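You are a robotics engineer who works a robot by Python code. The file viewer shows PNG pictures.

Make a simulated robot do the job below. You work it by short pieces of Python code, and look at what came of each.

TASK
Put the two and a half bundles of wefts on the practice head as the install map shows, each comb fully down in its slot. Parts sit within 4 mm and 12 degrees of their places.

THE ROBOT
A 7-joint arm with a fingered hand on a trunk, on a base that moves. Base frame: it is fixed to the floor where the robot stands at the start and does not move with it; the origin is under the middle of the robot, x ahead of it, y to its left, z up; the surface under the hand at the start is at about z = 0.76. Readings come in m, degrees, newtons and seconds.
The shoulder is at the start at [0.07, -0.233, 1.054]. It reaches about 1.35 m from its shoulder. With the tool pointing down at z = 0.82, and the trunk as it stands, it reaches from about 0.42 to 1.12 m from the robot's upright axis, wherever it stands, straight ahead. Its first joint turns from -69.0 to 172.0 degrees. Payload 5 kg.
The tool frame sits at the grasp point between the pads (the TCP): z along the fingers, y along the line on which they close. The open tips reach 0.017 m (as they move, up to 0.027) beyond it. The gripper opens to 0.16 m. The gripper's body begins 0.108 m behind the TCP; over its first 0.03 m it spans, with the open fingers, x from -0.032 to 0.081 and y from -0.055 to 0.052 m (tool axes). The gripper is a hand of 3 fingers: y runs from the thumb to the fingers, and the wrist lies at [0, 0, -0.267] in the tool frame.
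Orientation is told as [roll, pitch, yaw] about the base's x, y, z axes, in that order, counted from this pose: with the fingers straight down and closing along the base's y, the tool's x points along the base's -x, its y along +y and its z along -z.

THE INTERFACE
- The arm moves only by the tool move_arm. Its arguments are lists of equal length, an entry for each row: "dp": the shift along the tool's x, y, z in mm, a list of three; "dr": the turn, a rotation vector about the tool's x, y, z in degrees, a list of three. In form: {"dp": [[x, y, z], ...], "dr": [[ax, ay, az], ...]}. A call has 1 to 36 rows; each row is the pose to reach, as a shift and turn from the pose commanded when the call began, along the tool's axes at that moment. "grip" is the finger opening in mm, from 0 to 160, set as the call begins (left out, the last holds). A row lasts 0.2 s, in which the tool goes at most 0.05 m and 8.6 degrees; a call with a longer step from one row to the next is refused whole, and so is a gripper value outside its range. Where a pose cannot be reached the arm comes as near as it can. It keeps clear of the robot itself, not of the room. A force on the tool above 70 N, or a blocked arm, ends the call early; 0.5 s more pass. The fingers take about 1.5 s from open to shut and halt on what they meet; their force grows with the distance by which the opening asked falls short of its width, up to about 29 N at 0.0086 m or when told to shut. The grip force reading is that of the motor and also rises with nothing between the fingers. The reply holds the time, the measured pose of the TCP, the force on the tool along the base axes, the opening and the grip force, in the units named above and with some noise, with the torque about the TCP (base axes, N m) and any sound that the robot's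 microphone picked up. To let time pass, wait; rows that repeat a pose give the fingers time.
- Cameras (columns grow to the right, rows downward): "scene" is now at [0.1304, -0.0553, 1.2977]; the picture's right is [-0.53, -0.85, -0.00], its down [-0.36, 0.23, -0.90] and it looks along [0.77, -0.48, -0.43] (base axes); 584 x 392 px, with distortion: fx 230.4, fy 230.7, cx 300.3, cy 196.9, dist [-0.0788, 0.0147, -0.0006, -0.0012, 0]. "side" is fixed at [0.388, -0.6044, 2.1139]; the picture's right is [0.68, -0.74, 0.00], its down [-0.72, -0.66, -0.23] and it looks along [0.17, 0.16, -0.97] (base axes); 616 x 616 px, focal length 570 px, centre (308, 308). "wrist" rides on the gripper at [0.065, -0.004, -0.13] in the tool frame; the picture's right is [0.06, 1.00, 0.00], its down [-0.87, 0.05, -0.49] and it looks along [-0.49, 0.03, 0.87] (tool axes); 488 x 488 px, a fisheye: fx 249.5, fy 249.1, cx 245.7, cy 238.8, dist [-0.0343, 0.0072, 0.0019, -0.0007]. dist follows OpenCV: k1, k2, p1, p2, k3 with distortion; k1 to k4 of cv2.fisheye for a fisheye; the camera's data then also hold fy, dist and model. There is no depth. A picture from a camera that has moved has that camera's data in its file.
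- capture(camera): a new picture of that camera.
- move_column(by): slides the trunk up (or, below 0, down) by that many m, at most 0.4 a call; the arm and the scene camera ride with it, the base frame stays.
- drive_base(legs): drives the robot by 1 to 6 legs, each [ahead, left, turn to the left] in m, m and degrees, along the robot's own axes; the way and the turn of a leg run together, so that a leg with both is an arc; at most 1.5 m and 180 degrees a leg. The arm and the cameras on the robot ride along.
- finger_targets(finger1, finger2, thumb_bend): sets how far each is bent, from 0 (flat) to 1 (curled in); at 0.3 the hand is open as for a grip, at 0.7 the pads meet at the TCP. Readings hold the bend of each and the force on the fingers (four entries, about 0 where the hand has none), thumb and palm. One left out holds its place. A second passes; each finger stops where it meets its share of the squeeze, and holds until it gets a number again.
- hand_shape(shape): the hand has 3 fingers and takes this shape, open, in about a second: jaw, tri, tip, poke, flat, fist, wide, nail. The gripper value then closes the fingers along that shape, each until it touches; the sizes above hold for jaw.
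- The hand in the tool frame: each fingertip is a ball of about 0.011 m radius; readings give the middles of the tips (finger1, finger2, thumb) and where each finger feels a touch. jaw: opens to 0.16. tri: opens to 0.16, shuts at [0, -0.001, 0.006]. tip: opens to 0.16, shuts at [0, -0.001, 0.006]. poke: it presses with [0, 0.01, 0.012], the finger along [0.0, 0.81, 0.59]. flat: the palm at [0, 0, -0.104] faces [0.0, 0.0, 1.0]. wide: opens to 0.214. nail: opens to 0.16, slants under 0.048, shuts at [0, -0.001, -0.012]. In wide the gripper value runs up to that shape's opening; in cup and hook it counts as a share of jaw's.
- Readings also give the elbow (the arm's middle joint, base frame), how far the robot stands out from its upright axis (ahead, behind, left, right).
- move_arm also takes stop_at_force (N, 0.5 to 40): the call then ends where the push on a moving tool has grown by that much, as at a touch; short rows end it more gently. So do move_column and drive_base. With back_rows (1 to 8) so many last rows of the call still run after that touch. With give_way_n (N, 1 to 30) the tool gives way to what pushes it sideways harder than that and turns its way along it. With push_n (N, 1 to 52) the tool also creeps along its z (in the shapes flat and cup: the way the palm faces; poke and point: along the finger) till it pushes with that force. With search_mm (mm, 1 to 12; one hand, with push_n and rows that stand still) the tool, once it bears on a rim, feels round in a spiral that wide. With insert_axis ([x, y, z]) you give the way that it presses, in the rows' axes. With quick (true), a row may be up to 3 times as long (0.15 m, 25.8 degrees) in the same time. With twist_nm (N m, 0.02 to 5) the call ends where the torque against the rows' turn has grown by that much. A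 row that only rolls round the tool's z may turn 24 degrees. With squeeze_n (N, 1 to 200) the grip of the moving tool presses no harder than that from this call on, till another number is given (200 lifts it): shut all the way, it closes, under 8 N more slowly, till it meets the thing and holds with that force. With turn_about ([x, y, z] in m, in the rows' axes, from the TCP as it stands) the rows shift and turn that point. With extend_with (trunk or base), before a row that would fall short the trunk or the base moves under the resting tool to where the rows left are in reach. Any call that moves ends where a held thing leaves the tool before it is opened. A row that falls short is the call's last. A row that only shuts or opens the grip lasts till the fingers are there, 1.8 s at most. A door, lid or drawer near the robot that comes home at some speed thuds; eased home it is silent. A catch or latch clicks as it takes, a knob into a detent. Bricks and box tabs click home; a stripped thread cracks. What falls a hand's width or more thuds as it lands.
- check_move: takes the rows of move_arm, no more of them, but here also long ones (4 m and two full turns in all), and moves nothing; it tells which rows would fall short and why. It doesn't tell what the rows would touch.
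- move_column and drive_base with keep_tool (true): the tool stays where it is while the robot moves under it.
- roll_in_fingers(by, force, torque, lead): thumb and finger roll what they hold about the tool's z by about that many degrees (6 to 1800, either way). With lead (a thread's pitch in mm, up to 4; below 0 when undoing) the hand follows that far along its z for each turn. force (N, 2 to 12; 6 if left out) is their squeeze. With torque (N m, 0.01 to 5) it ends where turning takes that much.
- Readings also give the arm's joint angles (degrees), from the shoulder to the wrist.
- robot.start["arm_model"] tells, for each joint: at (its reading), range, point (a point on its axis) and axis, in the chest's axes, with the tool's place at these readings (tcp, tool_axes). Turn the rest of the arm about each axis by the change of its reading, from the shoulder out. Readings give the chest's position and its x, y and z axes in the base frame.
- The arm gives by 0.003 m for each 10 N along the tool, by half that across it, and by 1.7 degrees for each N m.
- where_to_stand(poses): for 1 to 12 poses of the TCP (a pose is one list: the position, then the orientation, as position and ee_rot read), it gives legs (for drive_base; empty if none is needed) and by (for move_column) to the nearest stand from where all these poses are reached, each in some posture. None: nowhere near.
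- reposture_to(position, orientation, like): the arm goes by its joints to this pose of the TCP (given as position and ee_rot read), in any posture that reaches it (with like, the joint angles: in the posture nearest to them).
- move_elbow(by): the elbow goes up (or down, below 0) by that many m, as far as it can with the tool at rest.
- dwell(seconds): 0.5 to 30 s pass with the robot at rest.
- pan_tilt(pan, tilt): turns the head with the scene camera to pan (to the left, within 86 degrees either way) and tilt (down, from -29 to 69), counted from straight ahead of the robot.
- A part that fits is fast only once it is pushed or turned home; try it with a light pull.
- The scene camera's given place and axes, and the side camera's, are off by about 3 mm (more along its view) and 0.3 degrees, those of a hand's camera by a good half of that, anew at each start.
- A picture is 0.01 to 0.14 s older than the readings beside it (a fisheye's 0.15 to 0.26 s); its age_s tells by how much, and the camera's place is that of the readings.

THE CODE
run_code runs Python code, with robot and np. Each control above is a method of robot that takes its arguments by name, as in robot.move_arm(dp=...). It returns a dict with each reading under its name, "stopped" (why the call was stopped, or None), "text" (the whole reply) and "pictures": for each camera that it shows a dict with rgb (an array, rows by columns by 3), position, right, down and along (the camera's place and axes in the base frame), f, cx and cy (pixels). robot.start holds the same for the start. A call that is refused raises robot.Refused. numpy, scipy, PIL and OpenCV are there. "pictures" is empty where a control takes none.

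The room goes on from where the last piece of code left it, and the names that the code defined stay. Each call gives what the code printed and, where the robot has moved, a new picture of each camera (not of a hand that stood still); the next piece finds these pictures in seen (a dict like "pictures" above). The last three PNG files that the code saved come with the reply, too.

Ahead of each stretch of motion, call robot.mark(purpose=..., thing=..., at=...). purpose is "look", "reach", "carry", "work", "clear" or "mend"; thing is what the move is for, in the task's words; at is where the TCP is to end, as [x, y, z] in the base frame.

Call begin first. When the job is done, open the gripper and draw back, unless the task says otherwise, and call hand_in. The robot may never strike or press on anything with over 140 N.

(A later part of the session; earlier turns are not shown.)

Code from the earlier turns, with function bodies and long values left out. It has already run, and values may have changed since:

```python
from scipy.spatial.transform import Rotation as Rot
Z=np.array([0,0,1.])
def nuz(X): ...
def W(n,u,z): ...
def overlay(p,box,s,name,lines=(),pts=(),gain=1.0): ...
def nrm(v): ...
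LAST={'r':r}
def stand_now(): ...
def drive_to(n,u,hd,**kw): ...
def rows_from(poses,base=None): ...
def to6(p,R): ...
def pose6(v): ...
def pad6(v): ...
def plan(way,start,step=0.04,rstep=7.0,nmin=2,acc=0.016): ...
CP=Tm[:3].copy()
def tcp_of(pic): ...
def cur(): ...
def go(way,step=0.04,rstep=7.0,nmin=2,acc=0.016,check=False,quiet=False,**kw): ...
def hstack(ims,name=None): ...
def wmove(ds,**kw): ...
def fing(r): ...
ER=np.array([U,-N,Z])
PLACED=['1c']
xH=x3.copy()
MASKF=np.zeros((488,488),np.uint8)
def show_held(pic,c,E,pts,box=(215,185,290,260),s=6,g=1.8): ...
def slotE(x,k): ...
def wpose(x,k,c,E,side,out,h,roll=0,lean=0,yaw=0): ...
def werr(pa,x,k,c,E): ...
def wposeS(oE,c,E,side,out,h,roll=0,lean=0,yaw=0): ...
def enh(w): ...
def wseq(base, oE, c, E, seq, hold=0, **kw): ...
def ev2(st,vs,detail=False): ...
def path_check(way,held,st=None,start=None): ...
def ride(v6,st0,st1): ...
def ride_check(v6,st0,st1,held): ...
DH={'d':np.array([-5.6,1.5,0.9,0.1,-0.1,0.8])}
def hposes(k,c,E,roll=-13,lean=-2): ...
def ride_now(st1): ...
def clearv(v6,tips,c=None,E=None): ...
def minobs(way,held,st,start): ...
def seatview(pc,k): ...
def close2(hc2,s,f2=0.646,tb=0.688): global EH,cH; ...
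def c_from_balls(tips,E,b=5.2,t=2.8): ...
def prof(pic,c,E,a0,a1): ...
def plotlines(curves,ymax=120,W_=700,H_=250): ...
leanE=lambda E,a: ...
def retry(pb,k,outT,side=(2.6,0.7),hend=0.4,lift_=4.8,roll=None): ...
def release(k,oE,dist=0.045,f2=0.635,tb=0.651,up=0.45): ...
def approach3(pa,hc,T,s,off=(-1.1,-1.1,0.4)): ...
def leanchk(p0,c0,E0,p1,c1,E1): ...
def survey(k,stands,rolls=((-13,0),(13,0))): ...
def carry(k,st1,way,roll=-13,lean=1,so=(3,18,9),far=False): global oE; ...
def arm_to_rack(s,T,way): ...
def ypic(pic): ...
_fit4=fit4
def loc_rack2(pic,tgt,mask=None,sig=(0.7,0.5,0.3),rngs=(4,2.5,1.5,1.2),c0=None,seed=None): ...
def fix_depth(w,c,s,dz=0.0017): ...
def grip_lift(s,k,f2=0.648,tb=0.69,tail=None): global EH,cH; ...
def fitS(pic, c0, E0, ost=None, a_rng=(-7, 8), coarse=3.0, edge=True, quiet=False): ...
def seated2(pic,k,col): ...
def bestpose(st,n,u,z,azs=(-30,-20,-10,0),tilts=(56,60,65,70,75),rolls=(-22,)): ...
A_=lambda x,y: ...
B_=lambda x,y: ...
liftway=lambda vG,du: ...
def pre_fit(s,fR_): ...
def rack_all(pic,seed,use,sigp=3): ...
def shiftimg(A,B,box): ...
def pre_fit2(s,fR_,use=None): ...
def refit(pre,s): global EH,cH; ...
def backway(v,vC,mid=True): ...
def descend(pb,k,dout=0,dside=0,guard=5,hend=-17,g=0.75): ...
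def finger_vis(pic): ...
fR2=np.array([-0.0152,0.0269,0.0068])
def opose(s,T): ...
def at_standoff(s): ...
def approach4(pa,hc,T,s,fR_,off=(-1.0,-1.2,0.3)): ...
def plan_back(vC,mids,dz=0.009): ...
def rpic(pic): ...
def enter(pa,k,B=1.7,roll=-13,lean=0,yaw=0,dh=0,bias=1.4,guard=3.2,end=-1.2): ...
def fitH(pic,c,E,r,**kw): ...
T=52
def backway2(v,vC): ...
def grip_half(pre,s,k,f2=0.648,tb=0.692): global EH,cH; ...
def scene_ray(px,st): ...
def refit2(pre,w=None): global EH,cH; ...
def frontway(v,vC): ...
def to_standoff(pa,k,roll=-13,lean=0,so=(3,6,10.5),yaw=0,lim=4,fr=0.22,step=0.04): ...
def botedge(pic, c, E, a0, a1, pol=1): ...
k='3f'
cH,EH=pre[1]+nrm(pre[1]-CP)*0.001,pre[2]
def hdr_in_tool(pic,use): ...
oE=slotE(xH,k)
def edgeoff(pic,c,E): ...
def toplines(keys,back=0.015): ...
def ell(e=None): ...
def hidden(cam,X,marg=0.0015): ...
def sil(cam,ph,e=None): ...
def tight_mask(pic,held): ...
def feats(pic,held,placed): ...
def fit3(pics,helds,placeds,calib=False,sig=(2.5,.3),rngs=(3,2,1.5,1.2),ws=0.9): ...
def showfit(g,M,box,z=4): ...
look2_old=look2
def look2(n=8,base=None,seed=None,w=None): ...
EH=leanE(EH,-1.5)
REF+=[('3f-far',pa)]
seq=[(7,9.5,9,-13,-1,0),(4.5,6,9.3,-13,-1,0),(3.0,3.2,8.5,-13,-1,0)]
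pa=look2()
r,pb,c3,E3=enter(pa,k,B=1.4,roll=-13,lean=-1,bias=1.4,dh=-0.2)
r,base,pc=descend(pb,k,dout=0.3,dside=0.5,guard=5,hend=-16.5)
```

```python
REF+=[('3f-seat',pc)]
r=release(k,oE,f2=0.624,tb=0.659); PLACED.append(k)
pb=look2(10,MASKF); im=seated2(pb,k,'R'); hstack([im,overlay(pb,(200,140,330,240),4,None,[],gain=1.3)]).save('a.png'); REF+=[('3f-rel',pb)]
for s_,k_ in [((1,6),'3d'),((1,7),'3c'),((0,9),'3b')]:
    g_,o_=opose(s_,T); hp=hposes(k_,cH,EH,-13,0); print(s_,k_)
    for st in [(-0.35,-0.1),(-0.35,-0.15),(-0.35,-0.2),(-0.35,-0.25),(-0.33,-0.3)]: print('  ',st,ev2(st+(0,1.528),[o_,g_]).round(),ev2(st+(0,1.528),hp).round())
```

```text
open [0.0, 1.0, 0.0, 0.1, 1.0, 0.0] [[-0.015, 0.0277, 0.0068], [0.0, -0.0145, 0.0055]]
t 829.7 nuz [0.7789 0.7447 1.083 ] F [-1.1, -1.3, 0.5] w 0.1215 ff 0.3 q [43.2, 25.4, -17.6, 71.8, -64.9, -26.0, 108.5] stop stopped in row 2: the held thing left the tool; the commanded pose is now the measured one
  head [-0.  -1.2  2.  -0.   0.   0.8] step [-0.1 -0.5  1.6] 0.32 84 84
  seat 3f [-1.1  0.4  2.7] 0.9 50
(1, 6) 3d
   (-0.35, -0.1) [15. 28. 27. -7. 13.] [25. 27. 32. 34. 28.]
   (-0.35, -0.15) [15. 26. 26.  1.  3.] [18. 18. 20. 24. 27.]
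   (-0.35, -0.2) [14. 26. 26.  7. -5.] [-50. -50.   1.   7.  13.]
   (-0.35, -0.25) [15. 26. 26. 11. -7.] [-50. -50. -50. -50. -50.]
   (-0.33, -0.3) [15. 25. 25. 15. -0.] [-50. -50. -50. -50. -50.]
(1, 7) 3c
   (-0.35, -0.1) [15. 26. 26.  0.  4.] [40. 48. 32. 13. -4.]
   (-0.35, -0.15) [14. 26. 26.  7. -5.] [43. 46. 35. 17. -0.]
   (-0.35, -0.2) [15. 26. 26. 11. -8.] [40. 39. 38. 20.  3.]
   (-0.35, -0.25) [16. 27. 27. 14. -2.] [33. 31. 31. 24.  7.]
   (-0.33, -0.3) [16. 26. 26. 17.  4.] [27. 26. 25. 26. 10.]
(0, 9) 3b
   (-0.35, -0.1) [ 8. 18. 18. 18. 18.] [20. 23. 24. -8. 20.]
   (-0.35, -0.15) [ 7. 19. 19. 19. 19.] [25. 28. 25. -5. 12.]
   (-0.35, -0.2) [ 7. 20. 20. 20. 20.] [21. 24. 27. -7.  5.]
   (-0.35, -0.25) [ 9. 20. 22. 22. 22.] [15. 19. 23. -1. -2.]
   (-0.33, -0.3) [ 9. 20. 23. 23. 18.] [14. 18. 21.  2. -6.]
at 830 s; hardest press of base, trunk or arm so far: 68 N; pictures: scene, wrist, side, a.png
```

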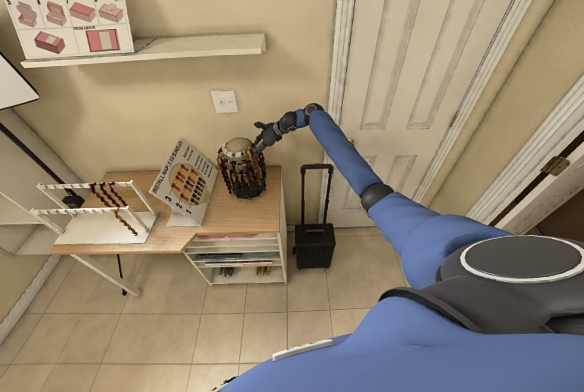

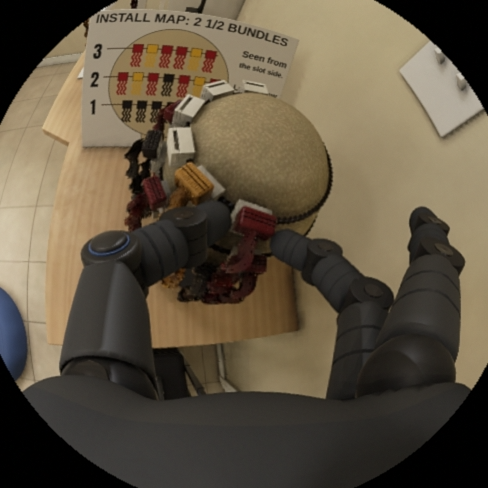

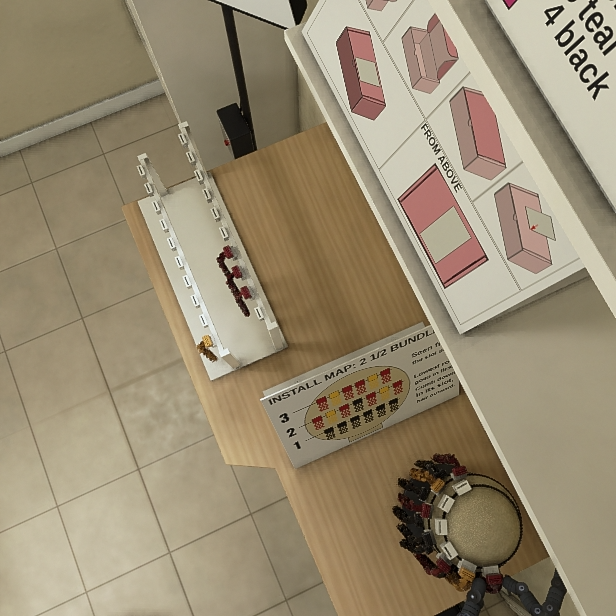

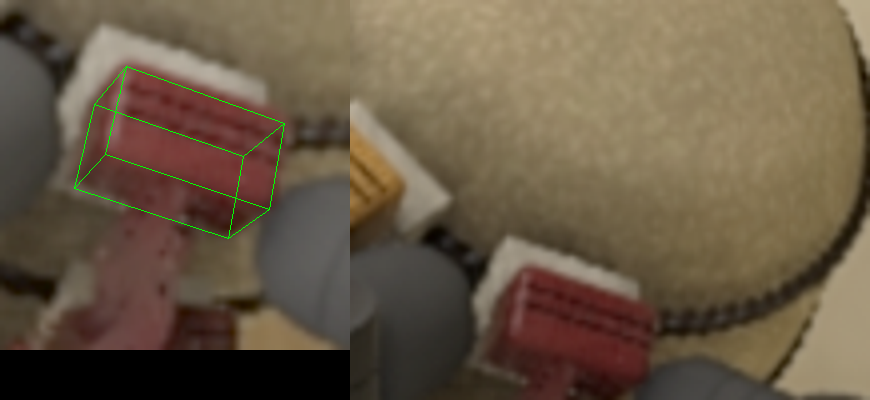

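```python
c_=robot.capture(camera='wrist'); print({a:c_.get(a) for a in ['finger forces','fingertips','bend']})
oE_prev=oE; s=(1,6); k='3d'; vG,vO=opose(s,T); v0=to6(*cur()); print(vG.round(3), v0.round(3))
stR=(-0.35,-0.14,0,1.528); st0=stand_now()
vEnd=np.r_[0.43,vG[1],1.085,vG[3],56,vG[5]]; vC=ride(vEnd,stR,st0); print(vC.round(3))
d=nuz(nrm(oE[1][1]+0.45*Z))-nuz(np.zeros(3)); way=[v0+np.r_[d*0.04,0,0,0],vC]
path_check(way,False); ride_check(vC,st0,stR,False); print(ev2(stR,[vEnd]).round(),ev2(stR,[vO,vG]).round())
tO_=[[0.0158,0.115,-0.007],[-0.015,0.0269,0.0055],[-0.0003,-0.0225,0.0045]]
P_=plan(way,v0,0.045,7,2,0.010); print([clearv(v,tO_) for v in P_[:6]], len(P_))
```

```text
{'finger forces': None, 'fingertips': None, 'bend': None}
[  0.587  -0.009   1.043  -3.743  51.686 -20.345] [  0.777   0.744   1.081  66.919  50.386 -22.262]
[  0.499   1.088   1.085  -4.043  56.    -20.345]
  hand {'head': -12} arm [{}, {}, {}] margin [ 1. 13.  6. -4. -8.] best 13.0
  ride hand {} arm {} ends [  0.43   -0.009   1.085  -3.743  56.    -20.345]
[12. 13.  5. -5. -9.] [15. 26. 26. -0.  5.]
[(np.float64(0.7), '2:h3f'), (np.float64(7.6), '2:h3f'), (np.float64(24.0), '2:h3f'), (np.float64(48.2), '2:h3f'), (np.float64(81.9), '2:h3f'), (np.float64(123.6), 'T:h2f')] 19
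at 830 s; hardest press of base, trunk or arm so far: 68 N; pictures: none, as the robot has not moved
```

```python
def testseq(vs,stT):
    st0=stand_now(); dp,dr=rows_from([pose6(ride(pad6(v),stT,st0)) for v in vs],cur()); return robot.check_move(dp=dp,dr=dr)['text'].split('fingertips')[0]
def overmap(v,vS):
    n,u,z,az,T_,ro=v
    return [[n,u,z+0.011,az,T_,ro],[n-0.012,u,z+0.04,az,T_+1,ro],[n-0.028,u+0.003,1.15,az,56,ro],[0.55,u+0.04,1.225,az-2,58,ro],[0.56,0.2,1.27,az+0.3*(vS[3]-az),58,ro-3],[0.585,0.38,1.265,az+0.6*(vS[3]-az),57,ro-7]]
vS=wpose(xH,k,cH,EH,3,6,11,-13,0); vM=wpose(xH,k,cH,EH,-40,70,75,-12,0); print(vS.round(3),vM.round(3))
wo=overmap(vG+[0,0,0.009,0,0,0],vS)+[vM,vS]
for stT in [(-0.35,-0.14,0,1.528),(-0.35,-0.1,0,1.528)]:
    pre_=[ride(way[0],st0,stT),ride(0.5*(way[0]+ride(vEnd,stT,st0)),st0,stT),vEnd,vO,vG]
    print(stT,testseq(pre_+wo+hposes(k,cH,EH,-13,0)[1:],stT))
    path_check(wo,True,stT,vG+[0,0,0.009,0,0,0]); print(minobs(wo,True,stT,vG+[0,0,0.009,0,0,0]))
```

```text
[  0.716   0.665   1.105  -4.087  54.986 -35.353] [  0.646   0.632   1.17   -3.401  54.768 -34.16 ]
(-0.35, -0.14, 0, 1.528) every row is in reach

  hand {'rackF': 13, 'rackB': -12, 'map': 34, 'head': -10} arm [{}, {}, {}] margin [-26. -20. -11.  -6.  -9.] best 3.0
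{'rackF': [45, 41, 29, 19, 13, 20, 41, 55, 66, 73, 80, 98, 125, 157, 192, 227, 263, 298, 333, 368, 390, 410, 426, 436, 443, 446, 448], 'rackB': [-12, -12, -5, 5, 11, 15, 16, 16, 19, 22, 30, 60, 95, 132, 170, 208, 246, 284, 315, 338, 361, 384, 401, 410, 414, 416, 416], 'map': [201, 208, 220, 241, 261, 267, 236, 201, 165, 129, 93, 59, 34, 34, 59, 91, 122, 150, 176, 200, 222, 240, 251, 251, 249, 246, 245], 'head': [484, 486, 493, 502, 507, 505, 488, 464, 439, 414, 387, 360, 335, 311, 277, 243, 211, 182, 154, 129, 106, 85, 63, 30, 2, -10, -10]}
(-0.35, -0.1, 0, 1.528) every row is in reach

  hand {'rackF': 13, 'rackB': -12, 'map': 34, 'head': -10} arm [{}, {}, {}] margin [-30. -33. -23. -11.  -7.] best 1.0
{'rackF': [45, 41, 29, 19, 13, 20, 41, 55, 66, 73, 80, 98, 125, 157, 192, 227, 263, 298, 333, 368, 390, 410, 426, 436, 443, 446, 448], 'rackB': [-12, -12, -5, 5, 11, 15, 16, 16, 19, 22, 30, 60, 95, 132, 170, 208, 246, 284, 315, 338, 361, 384, 401, 410, 414, 416, 416], 'map': [201, 208, 220, 241, 261, 267, 236, 201, 165, 129, 93, 59, 34, 34, 59, 91, 122, 150, 176, 200, 222, 240, 251, 251, 249, 246, 245], 'head': [484, 486, 493, 502, 507, 505, 488, 464, 439, 414, 387, 360, 335, 311, 277, 243, 211, 182, 154, 129, 106, 85, 63, 30, 2, -10, -10]}
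at 830 s; hardest press of base, trunk or arm so far: 68 N; pictures: scene, wrist, side
```

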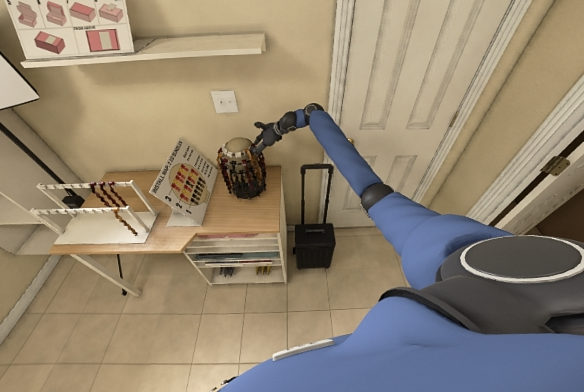

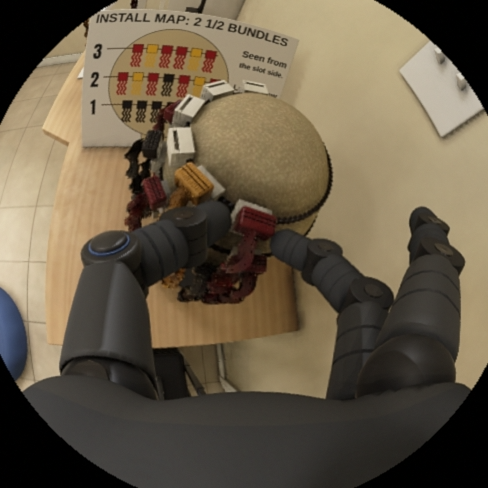

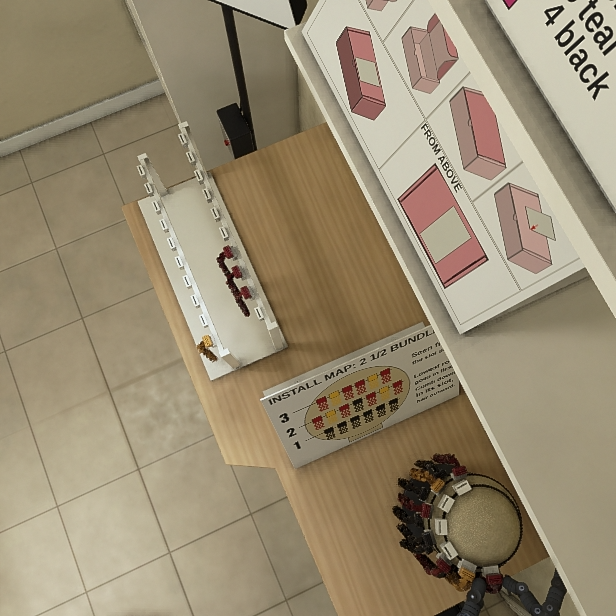

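```python
stR=(-0.35,-0.34,0,1.528); st0=stand_now()
vEnd=np.r_[0.425,vG[1],1.085,vG[3],56,vG[5]]; vC=ride(vEnd,stR,st0); print(vC.round(3))
way=[v0+np.r_[d*0.04,0,0,0],[0.70,0.90,1.105,52,52,-22],vC]
path_check(way,False); ride_check(vC,st0,stR,False)
P_=plan(way,v0,0.045,7,2,0.010); cl=[clearv(v,tO_) for v in P_]; print(cl[:5],len(P_)); assert cl[1][0]>4
robot.mark(purpose='reach',thing='red weft on the rack',at=[float(x) for x in W(*vG[:3])])
r=go(way,check=True,step=0.045,acc=0.010); fing(r); assert r['stopped'] is None
assert ride_now(stR)>0.03
r=drive_to(*stR[:3])
r=go([vO],check=True)
pa,hc=at_standoff(s); print(nuz(np.array(r['elbow'])))
```

```text
[  0.493   1.288   1.085  -4.043  56.    -20.345]
  hand {'head': -12} arm [{}, {}, {}] margin [ 4. 13. 13. 13. 13.] best 13.0
  ride hand {} arm {} ends [  0.425  -0.009   1.085  -3.743  56.    -20.345]
[(np.float64(0.7), '2:h3f'), (np.float64(7.5), '2:h3f'), (np.float64(23.7), '2:h3f'), (np.float64(48.4), '2:h3f'), (np.float64(81.6), 'T:h3f')] 20
t 834.8 nuz [0.494  1.2876 1.0877] F [0.4, -1.4, 1.2] w 0.1237 ff 0.1 q [-24.4, 28.6, 28.4, 132.6, -27.9, -61.4, 128.4] stop None
   rows 20 err [ 1.2 -1.1  3.   0.  -0.1 -0.1]
    {'finger forces': [0.0, 0.0, 0.0, 0.0, 0.1, 0.1], 'fingertips': [[0.0158, 0.115, -0.007], [-0.015, 0.0273, 0.0065], [-0.0007, -0.0219, 0.0047]]}
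  ride arm (real elbow) {}
t 841.7 nuz [0.446  0.0212 1.086 ] F [0.9, 0.1, -0.2] w 0.1237 ff 0.1 q [-24.3, 28.5, 28.3, 132.6, -27.6, -61.5, 128.1] stop None
stand [-0.318 -0.332 -2.2    1.529]
t 843.6 nuz [ 0.5503 -0.0085  1.058 ] F [0.0, -1.1, 0.9] w 0.1237 ff 0.1 q [-10.3, 32.2, 20.6, 120.4, -34.8, -63.4, 132.3] stop None
   rows 7 err [ 0.5  0.4 -0.9 -0.4  0.2 -0.2]
  rack [-1.9  2.5 -0.9 -0.   0.6  0.2] [ 0.8 -0.1  0. ] 0.78 3
[ 0.5931 -0.      1.0373] [[0.0158, 0.115, -0.007], [-0.015, 0.0273, 0.0065], [-0.0007, -0.0219, 0.0047]]
[array([19. , 47. , 16.3]), array([-31.9,  47.3,  14.6])]
[-0.0984  0.1686  1.0627]
at 844 s; hardest press of base, trunk or arm so far: 68 N; pictures: scene, wrist, side, a.png
```

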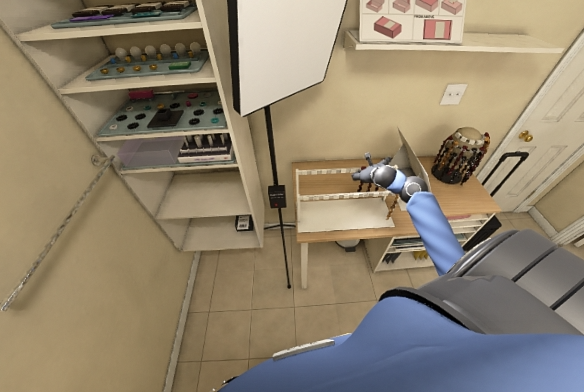

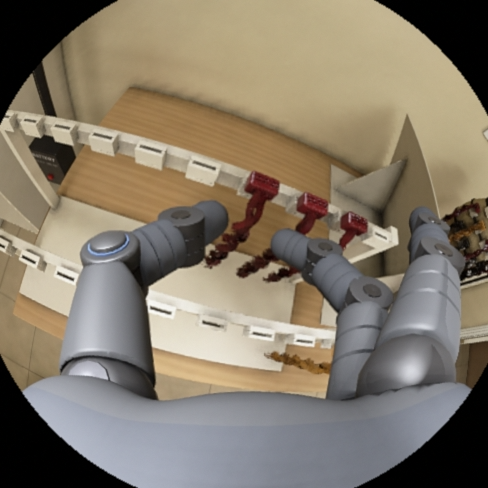

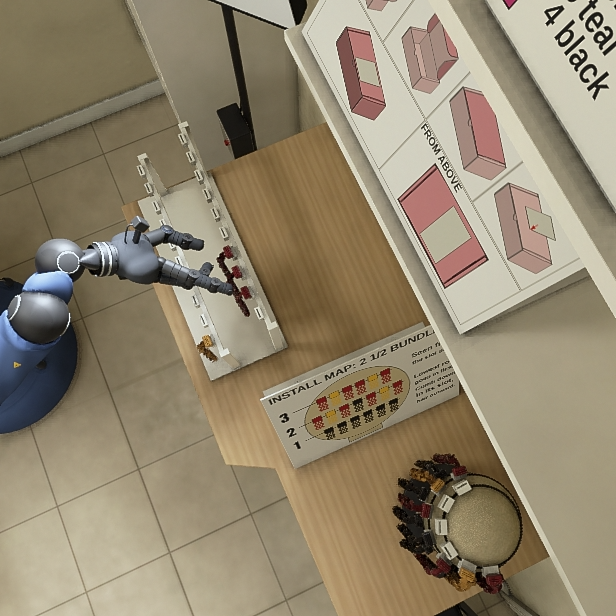

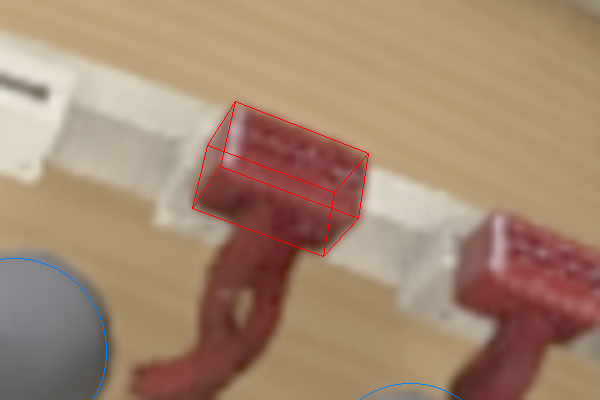

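```python
paR,hcR=pa,hc
pre=approach4(pa,hc,T,s,fR2,off=(-1.1,-3.0,0.1))
cH,EH=pre[1]+nrm(pre[1]-CP)*0.001,pre[2]
st1=(-0.35,-0.05,0,1.528); st0=stand_now()
v=to6(*cur())+[0,0,0.009,0,0,0]
for vC in ([0.43,0.16,1.17,-10,57,-25],[0.44,0.2,1.17,-10,57,-27]):
    vC=np.array(vC); way=backway2(v,vC); path_check(way,True,start=v); ride_check(vC,st0,st1,True)
```

```text
t 845.0 nuz [ 0.5923 -0.0061  1.0445] F [-2.2, 2.6, 1.8] w 0.1237 ff 2.5 q [-6.8, 33.4, 18.0, 114.8, -31.4, -61.1, 129.5] stop None
  ff [0.1, 4.2, 0.0, 0.0, 0.0, 0.1]
  held [-0.0042  0.0051  0.0088] d [-1.4  1.6 -1.2] [-0.9  0.2] sd 1.06 71 balls [array([23. ,  6. ,  3.5]), array([-27.9,   6. ,   2.8])]
[-3.8  2.2 -0.4  0.3  0.2  0.6] 0.97 [55, 25]
  depth corrections [-0.5 -1.5]
  held [-0.0038  0.005   0.008 ] d [-0.   0.  -0.1] [-0.6  0.2] sd 1.02 70 balls [array([23.3,  5.5,  2.8]), array([-27.6,   5.6,   1.9])]
  balls [array([23.3,  5.5,  2.8]), array([-27.6,   5.6,   1.9])]
  hand {'rackF': -4, 'rackB': -12} arm [{}, {}, {}] margin [-3. 12. 12. 11. -2.] best 12.0
  ride hand {'rackF': 31} arm {} ends [  0.416   0.413   1.17   -7.8    57.    -25.   ]
  hand {'rackF': -6, 'rackB': -12} arm [{}, {}, {}] margin [-1. 13. 13. 11. -2.] best 13.0
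  ride hand {'rackF': 27} arm {} ends [  0.428   0.452   1.17   -7.8    57.    -27.   ]
at 845 s; hardest press of base, trunk or arm so far: 68 N; pictures: scene, wrist, side, a.png
```

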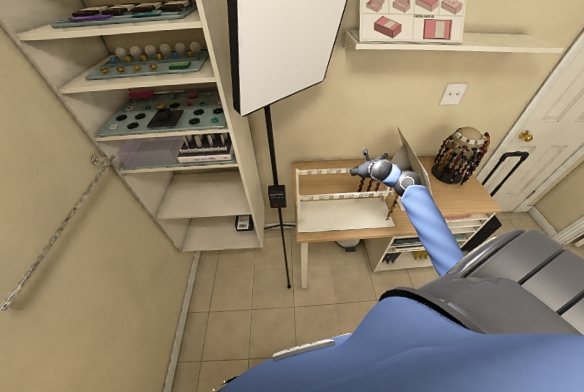

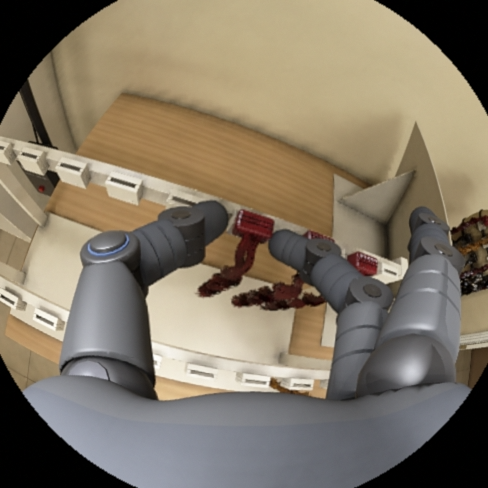

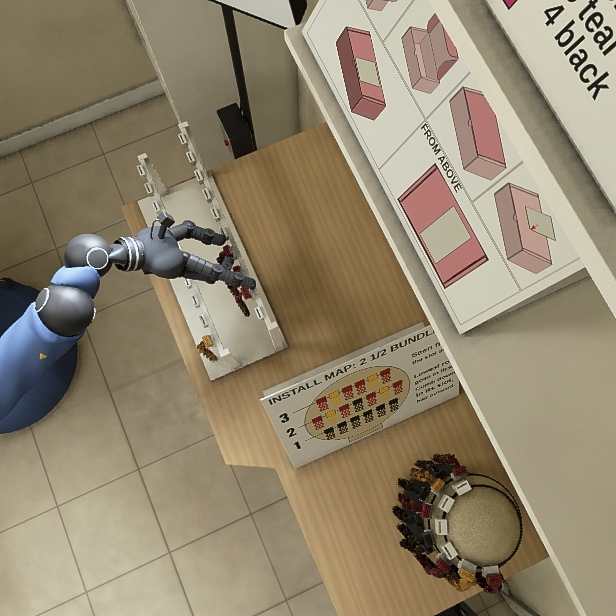

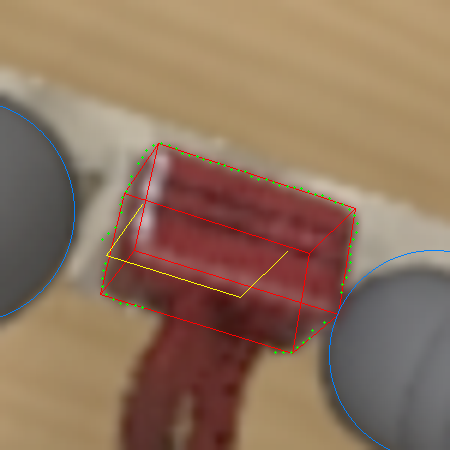

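```python
pre=(pre[0],pre[1]+nrm(pre[1]-CP)*0.001,pre[2],pre[3])
vC=np.array([0.44,0.26,1.165,-12,57,-27])
def bw3(v,vC):
    n,u,z,az,T_,ro=v
    return [[n,u,z+0.011,az,T_,ro],[n-0.012,u,z+0.04,az,T_+1,ro],[n-0.028,u+0.003,1.14,az-1,57,ro],[0.54,u+0.012,1.19,az-2,61,ro],[0.487,u+0.04,1.208,az-4,62,ro-1],[0.437,u+0.125,1.198,az-7,60,ro-3],list(vC)]
path_check(bw3(v,vC),True,start=v); ride_check(vC,st0,st1,True)
r=grip_half(pre,s,k,f2=0.650,tb=0.694)
r=go(bw3(to6(*cur()),vC),check=True,step=0.045,acc=0.013); fing(r)
assert r['stopped'] is None and min(r['finger forces'][1],r['finger forces'][4])>4
oE=slotE(xH,k)
assert ride_now(st1)>0.03
r=drive_to(*st1[:3]); fing(r)
w=refit2(pre)
```

```text
hand {'rackF': 0, 'rackB': -12} arm [{}, {}, {}] margin [-1.  9.  8.  8. -2.] best 9.0
  ride hand {} arm {} ends [  0.43    0.512   1.165  -9.8    57.    -27.   ]
    {'finger forces': [0.1, 16.3, 0.0, 0.0, 10.3, 0.0], 'fingertips': [[0.0158, 0.115, -0.007], [-0.0148, 0.0252, 0.0069], [0.0, -0.0125, 0.0043]]}
  F nuz [-2.6 -3.2  1.3] mean [-3.2 -0.3  2. ] [0.1, 0.62, 0.69]
t 847.7 nuz [ 0.5939 -0.0075  1.053 ] F [0.7, -0.5, -1.9] w 0.1126 ff 8.3 q [-6.2, 33.3, 18.5, 115.2, -33.4, -61.7, 130.8] stop None
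    {'finger forces': [0.0, 9.2, 0.0, 0.0, 8.9, 0.1], 'fingertips': [[0.0158, 0.115, -0.007], [-0.0147, 0.0268, 0.0078], [-0.0001, -0.0112, 0.0041]]}
  F nuz [ 0.8  0.2 -1.9]
t 851.4 nuz [0.438  0.2605 1.1674] F [-0.5, -0.1, 0.1] w 0.1115 ff 9.1 q [-27.0, 32.7, 58.5, 124.7, -57.6, -46.0, 139.8] stop None
   rows 15 err [-3.6  1.5  1.8  0.2  0.4  0.2]
    {'finger forces': [0.0, 9.2, 0.0, 0.0, 9.2, 0.0], 'fingertips': [[0.0158, 0.115, -0.007], [-0.0153, 0.0284, 0.0081], [-0.0001, -0.0094, 0.0031]]}
  ride arm (real elbow) {}
t 854.7 nuz [0.4284 0.5143 1.1671] F [-0.1, 0.3, 0.1] w 0.1115 ff 9.6 q [-26.9, 32.6, 58.5, 124.8, -57.5, -46.2, 139.8] stop None
stand [-0.346 -0.051  0.2    1.529]
    {'finger forces': [0.1, 9.2, 0.0, 0.1, 9.2, 0.1], 'fingertips': [[0.0158, 0.115, -0.007], [-0.0153, 0.0284, 0.0081], [-0.0001, -0.0094, 0.0031]]}
  stitch fit [-0.0041  0.0067  0.0092] [ 0.  -0.7 -1.5] contrast -59.4
  held [-0.0046  0.0074  0.0089] d [ 0.8  0.4 -0. ] [-5.8  0. ] sd 1.03 13 balls [array([21.8,  7.4,  1.4]), array([-18.5,   3.5,   8.1])]
  held [-0.0046  0.0073  0.0089] d [-0.  0. -0.] [-0.7  0. ] sd 0.99 13 balls [array([21.7,  7.7,  1.3]), array([-18.5,   3.3,   8.2])]
at 855 s; hardest press of base, trunk or arm so far: 68 N; pictures: scene, wrist, side, a.png, b.png
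```

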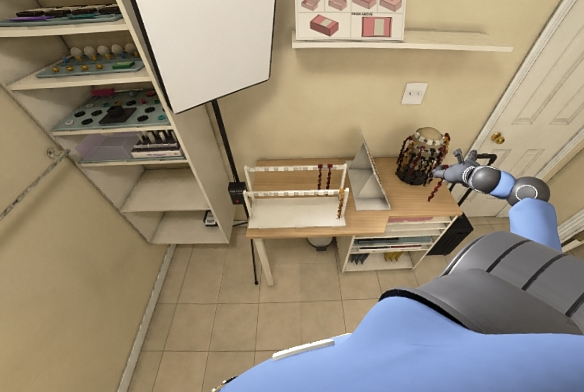

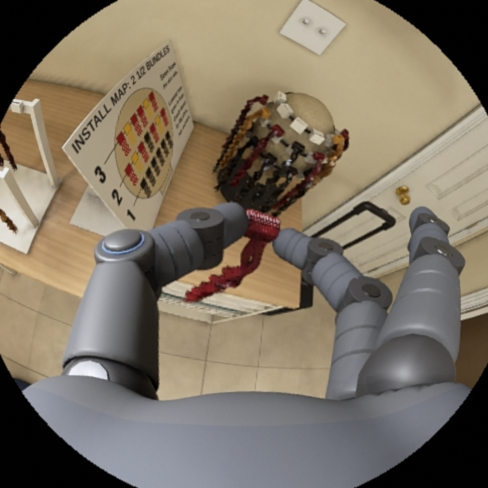

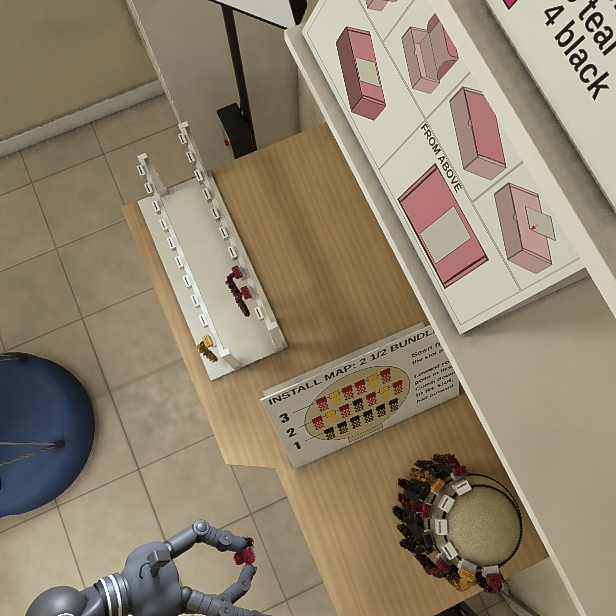

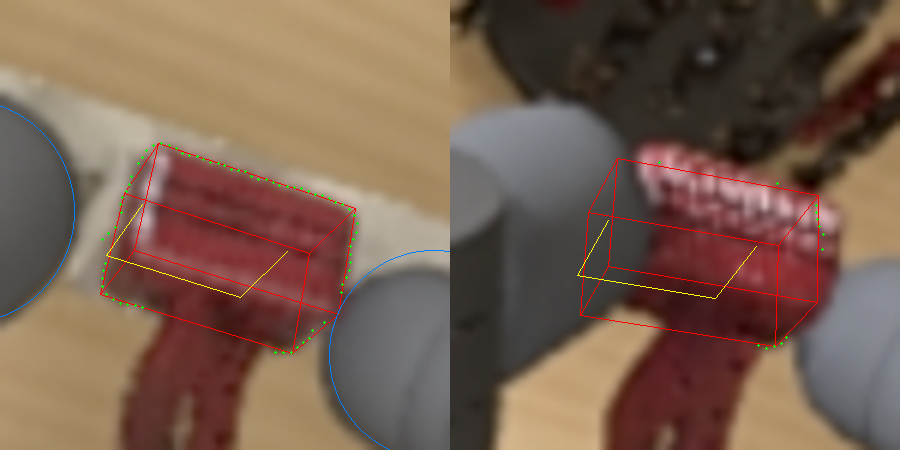

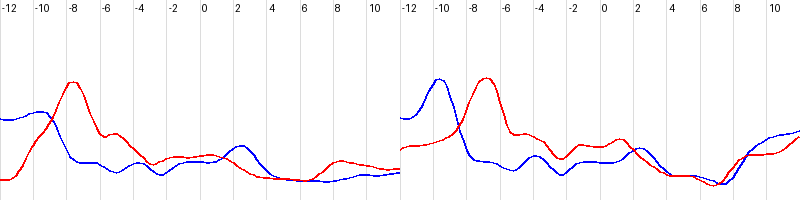

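```python
wa,ca,Ea,im=pre; vd=nrm(ca-CP)
cH=ca+Ea[0]*0.0034-Ea[1]*0.0003; EH=Ea@Rot.from_rotvec(np.radians(2.5*vd)).as_matrix().T
show_held(w,cH,EH,np.zeros((0,2)),g=1.2).save('b.png')
pa=look2_old(seed=[-3,-1,0,0,0,0.4],w=w); print(werr(pa,xH,k,cH,EH))
pa=to_standoff(pa,k,roll=-13,lean=0,so=(3,6,12))
c,E,pts=_fit4(pa,cH,EH,LAST['r'],sw=0.2,sdepth=0.1); c,E,pts=_fit4(pa,c,E,LAST['r'],sw=0.2,sdepth=0.1,rngs=(2,1.2)); print(werr(pa,xH,k,c,E))
p_,R_=tcp_of(paR); print('rack',edgeoff(paR,R_.T@(hcR-p_),ER@R_),'pre',edgeoff(*pre[:3]),'held',edgeoff(pa,c,E))
hstack([show_held(pa,c,E,pts),showfit(*DH['fit'],np.array((150,75,330,245)),3)]).save('a.png')
```

```text
head [-4.4 -2.2  1.1 -0.2  0.2  0.5] step [-1.4 -1.2  1.1] 0.75 65 66
[-187.7  269.5   72.6   -5.9    5.2  -12.4]
  clear (np.float64(25.0), '2:h3e')
  arm   1 head229 |  17 head229 |  21 head229 |  17 head229
  hand {'head': -10}
t 858.3 nuz [0.7172 0.6631 1.1048] F [0.1, -0.6, -0.1] w 0.1116 ff 9.1 q [-4.2, 56.1, 34.1, 73.8, -44.3, -26.7, 110.5] stop None
    {'finger forces': [0.0, 9.1, 0.0, 0.1, 9.0, 0.0], 'fingertips': [[0.0158, 0.115, -0.007], [-0.0153, 0.0284, 0.0081], [-0.0001, -0.0094, 0.0031]]}
  head [-3.5 -2.3 -0.  -0.2 -0.1  0.8] step [ 0.9 -0.1 -1.1] 0.47 102 105
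[  4.    6.2  11.4 -13.    0.4   0.3]
  stitch fit [-0.0045  0.0086  0.0095] [ 0.  -0.7 -3. ] contrast -35.4
[  4.2   5.9  11.7 -14.4  -0.6   2.8]
  held [-0.0041  0.0092  0.0097] d [ 0.5 -1.1  0.7] [-3.4 -0. ] sd 0.72 40 balls [array([20.6,  6.4,  2.3]), array([-20.2,   6.2,   6.9])]
  held [-0.004   0.0092  0.0097] d [-0. -0. -0.] [-0.3 -0. ] sd 0.71 39 balls [array([20.6,  6.5,  2.3]), array([-20.2,   6.2,   7. ])]
[  4.6   5.4  12.2 -14.6  -0.9   3.4]
rack [(-0.2, 56), (-0.6, 22)] pre [(-0.7, 47), (-0.2, 32)] held [(0.1, 53), (-0.4, 27)]
at 858 s; hardest press of base, trunk or arm so far: 68 N; pictures: scene, wrist, side, b.png, a.png
```

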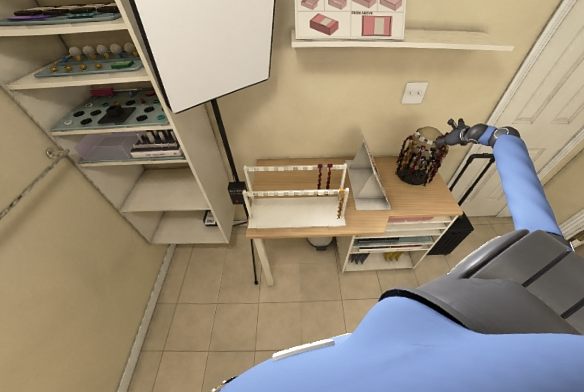

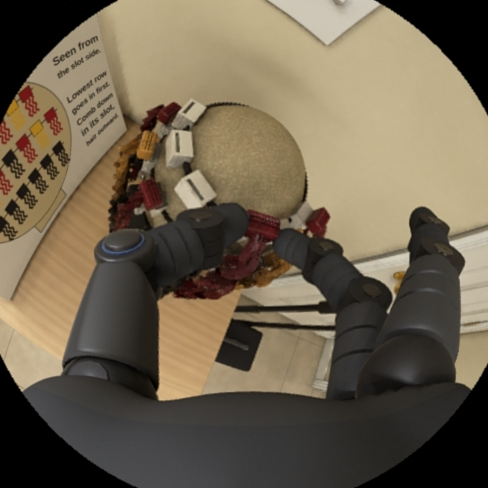

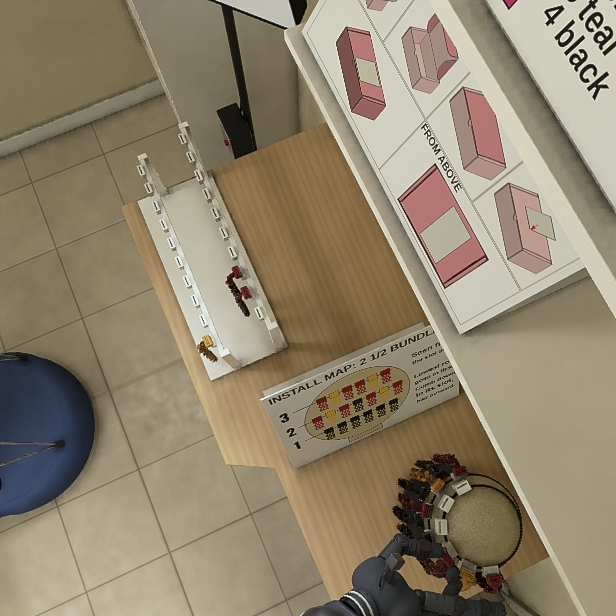

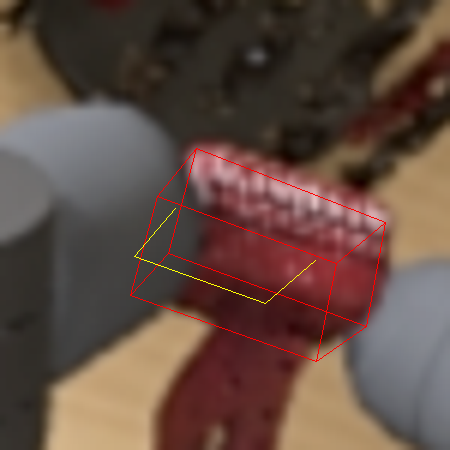

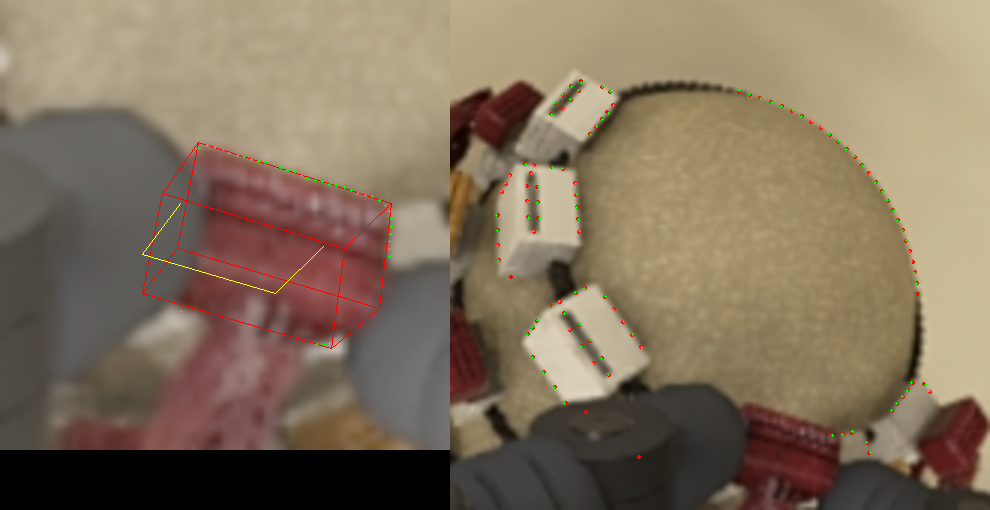

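```python
cH,EH=c,leanE(E,-1.2); REF+=[('3d-so',pa)]; print(werr(pa,xH,k,cH,EH))
r,pb,c3,E3=enter(pa,k,B=1.3,roll=-13,lean=-1.5,bias=1.4,dh=-0.2)
```

```text
[  4.7   5.9  12.1 -14.7  -2.1   3.2]
  clear (np.float64(17.0), '2:h3e')
t 860.6 F [1.45 0.35 1.13] mean ff 9.6 8.0 tips [[29.5, 8.6], [-9.0, 3.2]] None
  head [-4.3 -0.9  0.4 -0.1 -0.1  0.8] step [-0.8  1.4  0.4] 0.4 102 105
[ -0.2   2.6   1.3 -13.   -1.7   0. ]
  stitch fit [-0.0046  0.0091  0.0094] [0.   0.65 0.7 ] contrast -28.5
[ -0.2   3.1   1.  -12.6  -1.5  -0.5]
at 861 s; hardest press of base, trunk or arm so far: 68 N; pictures: scene, wrist, side, a.png
```

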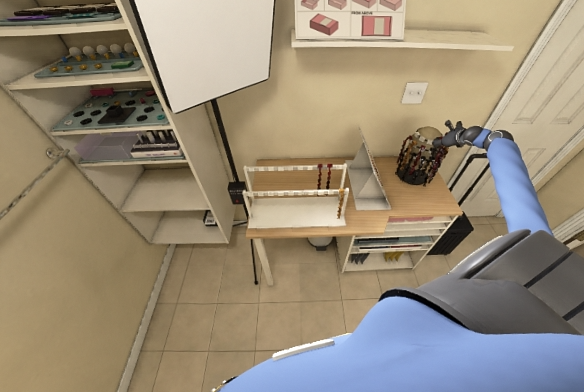

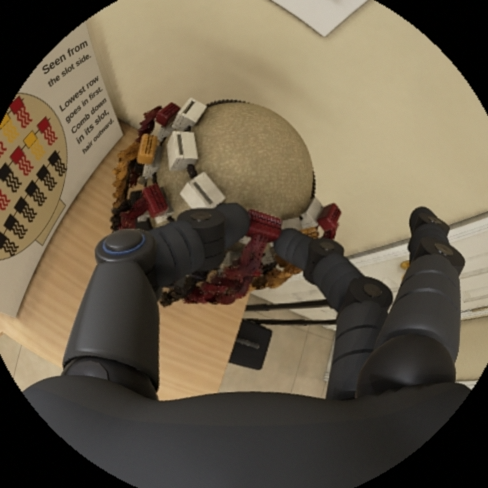

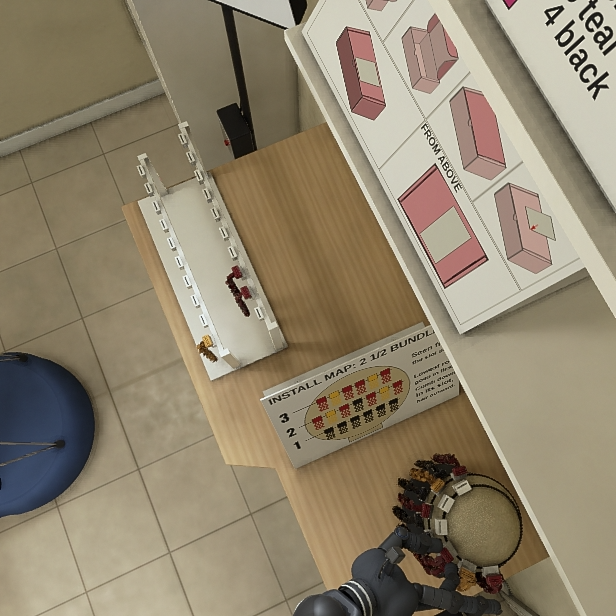

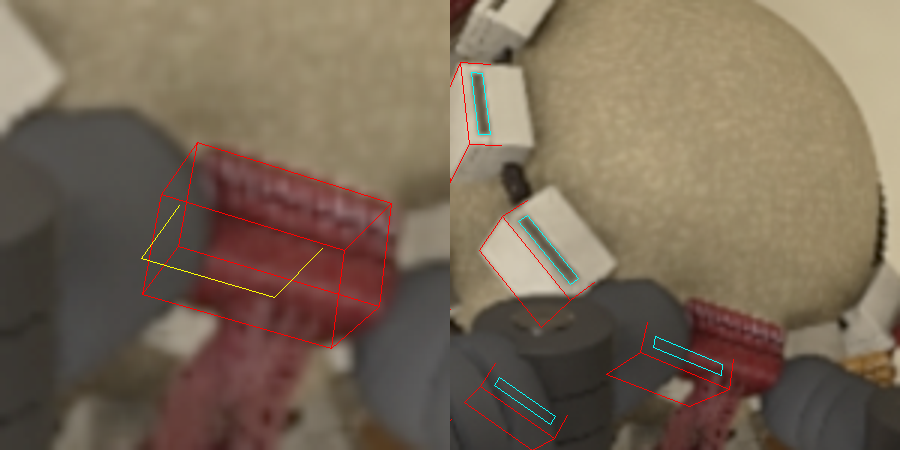

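```python
r,base,pc=descend(pb,k,dout=-0.2,dside=1.2,guard=4.5,hend=-16.5)
```

```text
final roll, lean -2.0 -4.8
  clear (np.float64(5.4), '2:h3e')
t 864.0 F [0.21 1.31 4.39] mean ff 9.2 9.1 tips [[29.5, 8.6], [-9.0, 3.2]] stopped in row 14: the force on the tool changed by as much as was asked; the commanded pose now lies on the row's line, as far along as the tool got
  head [-4.3 -2.3  0.  -0.  -0.   0.8] step [ 0.  -1.5 -0.3] 0.33 99 101
[  0.8   2.3 -13.8  -2.1  -4.6  -0.1]
at 864 s; hardest press of base, trunk or arm so far: 68 N; pictures: scene, wrist, side, a.png
```

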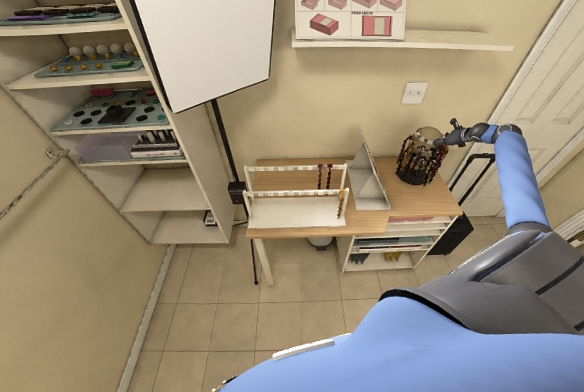

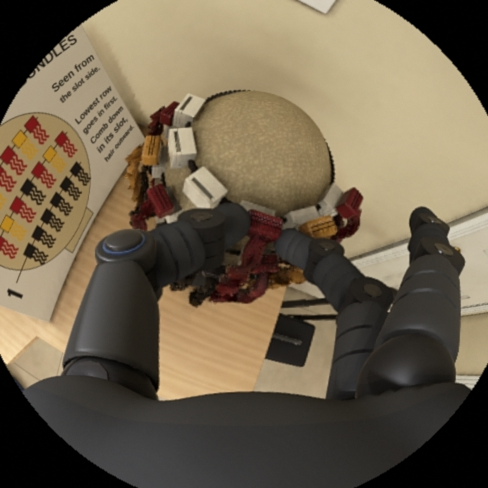

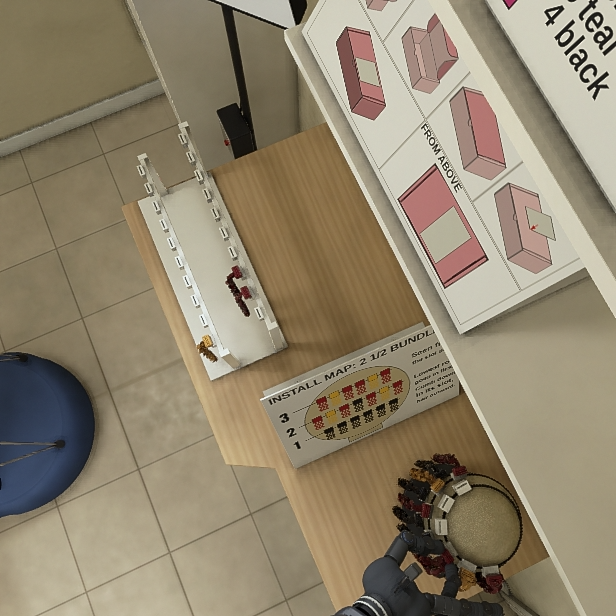

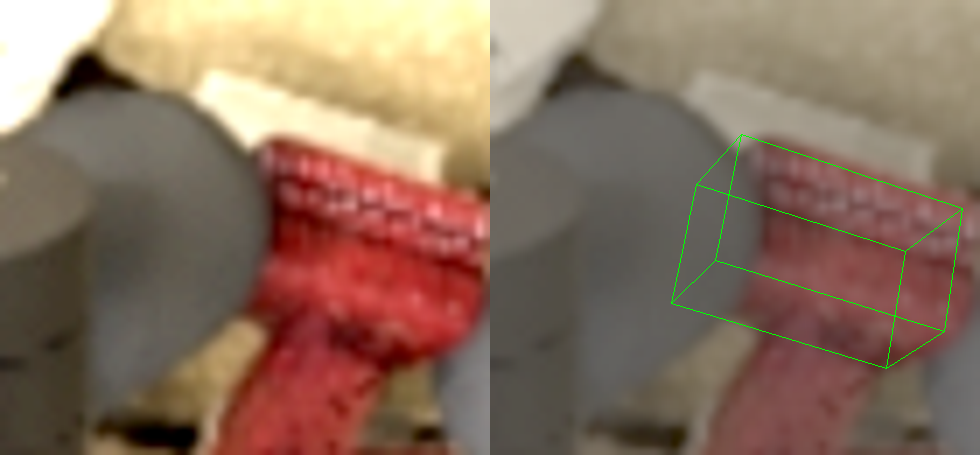

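```python
def release2(k,oE,side=0.0,dist=0.045,f2=0.624,tb=0.659,up=0.45):
    p_,R_=cur(); d=nrm(oE[1][1]+up*Z); sd=oE[1][0]*side*1e-3
    robot.mark(purpose='clear',thing='weft in slot '+k,at=[float(x) for x in p_+d*dist+sd])
    r=robot.finger_targets(finger2=f2,thumb_bend=tb); LAST['r']=r; print('open',r['finger forces'],r['fingertips'][1:])
    rows=[d*dist*s_+sd for s_ in (0.12,0.4,0.75,1)]
    if r['finger forces'][1]>0.4 or r['finger forces'][4]>0.4: rows=[sd+d*0.0005]+rows
    r=wmove(rows); return r
REF+=[('3d-seat',pc)]
r=release2(k,oE,side=1.5); PLACED.append(k)
pb=look2(10,MASKF); im=seated2(pb,k,'R'); hstack([im,overlay(pb,(190,130,350,240),4,None,[],gain=1.3)]).save('a.png'); REF+=[('3d-rel',pb)]
s=(1,7); k='3c'; vG,vO=opose(s,T); v0=to6(*cur()); print(vG.round(3), v0.round(3))
stR=(-0.35,-0.27,0,1.528); st0=stand_now()
vEnd=np.r_[0.425,vG[1],1.085,vG[3],56,vG[5]]; vC=ride(vEnd,stR,st0); print(vC.round(3))
way=[[0.58,0.60,1.11,-4,53,-22],[0.46,0.44,1.10,-4,55,-21],vC]
path_check(way,False); print(minobs(way,False,st0,v0)); ride_check(vC,st0,stR,False); print(ev2(stR,[vEnd]).round(),ev2(stR,[vO,vG]).round(),ev2(stR,hposes(k,cH,EH,-13,0)).round())
```

```text
open [0.0, 4.0, 0.1, 0.0, 0.1, 0.0] [[-0.0146, 0.0261, 0.0083], [0.0, -0.0187, 0.003]]
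t 866.7 nuz [0.6833 0.6704 1.101 ] F [0.5, 0.3, -0.3] w 0.1235 ff 0.0 q [-3.1, 54.7, 40.8, 72.1, -56.1, -27.1, 120.9] stop None
  head [-5.1 -1.2  1.1 -0.  -0.1  0.9] step [-0.8  1.2  1.1] 0.36 94 95
  seat 3d [-1.2  2.2  3.6] 0.98 60
[  0.587   0.037   1.043  -3.743  51.686 -20.345] [  0.684   0.67    1.1     1.687  48.769 -22.009]
[  0.43    0.251   1.085  -3.443  56.    -20.345]
  hand {'head': 19} arm [{}, {}, {}] margin [ 8. 12. 12. 12.  6.] best 12.0
{'head': [19, 33, 56, 88, 119, 140, 164, 188, 214, 237, 259, 281, 304, 328, 346, 357, 361]}
  ride hand {} arm {} ends [  0.425   0.037   1.085  -3.743  56.    -20.345]
[ 8. 12. 12. 12. 12.] [17. 28. 28. 15.  0.] [30. 28. 28. 24.  7.]
at 867 s; hardest press of base, trunk or arm so far: 68 N; pictures: scene, wrist, side, a.png
```

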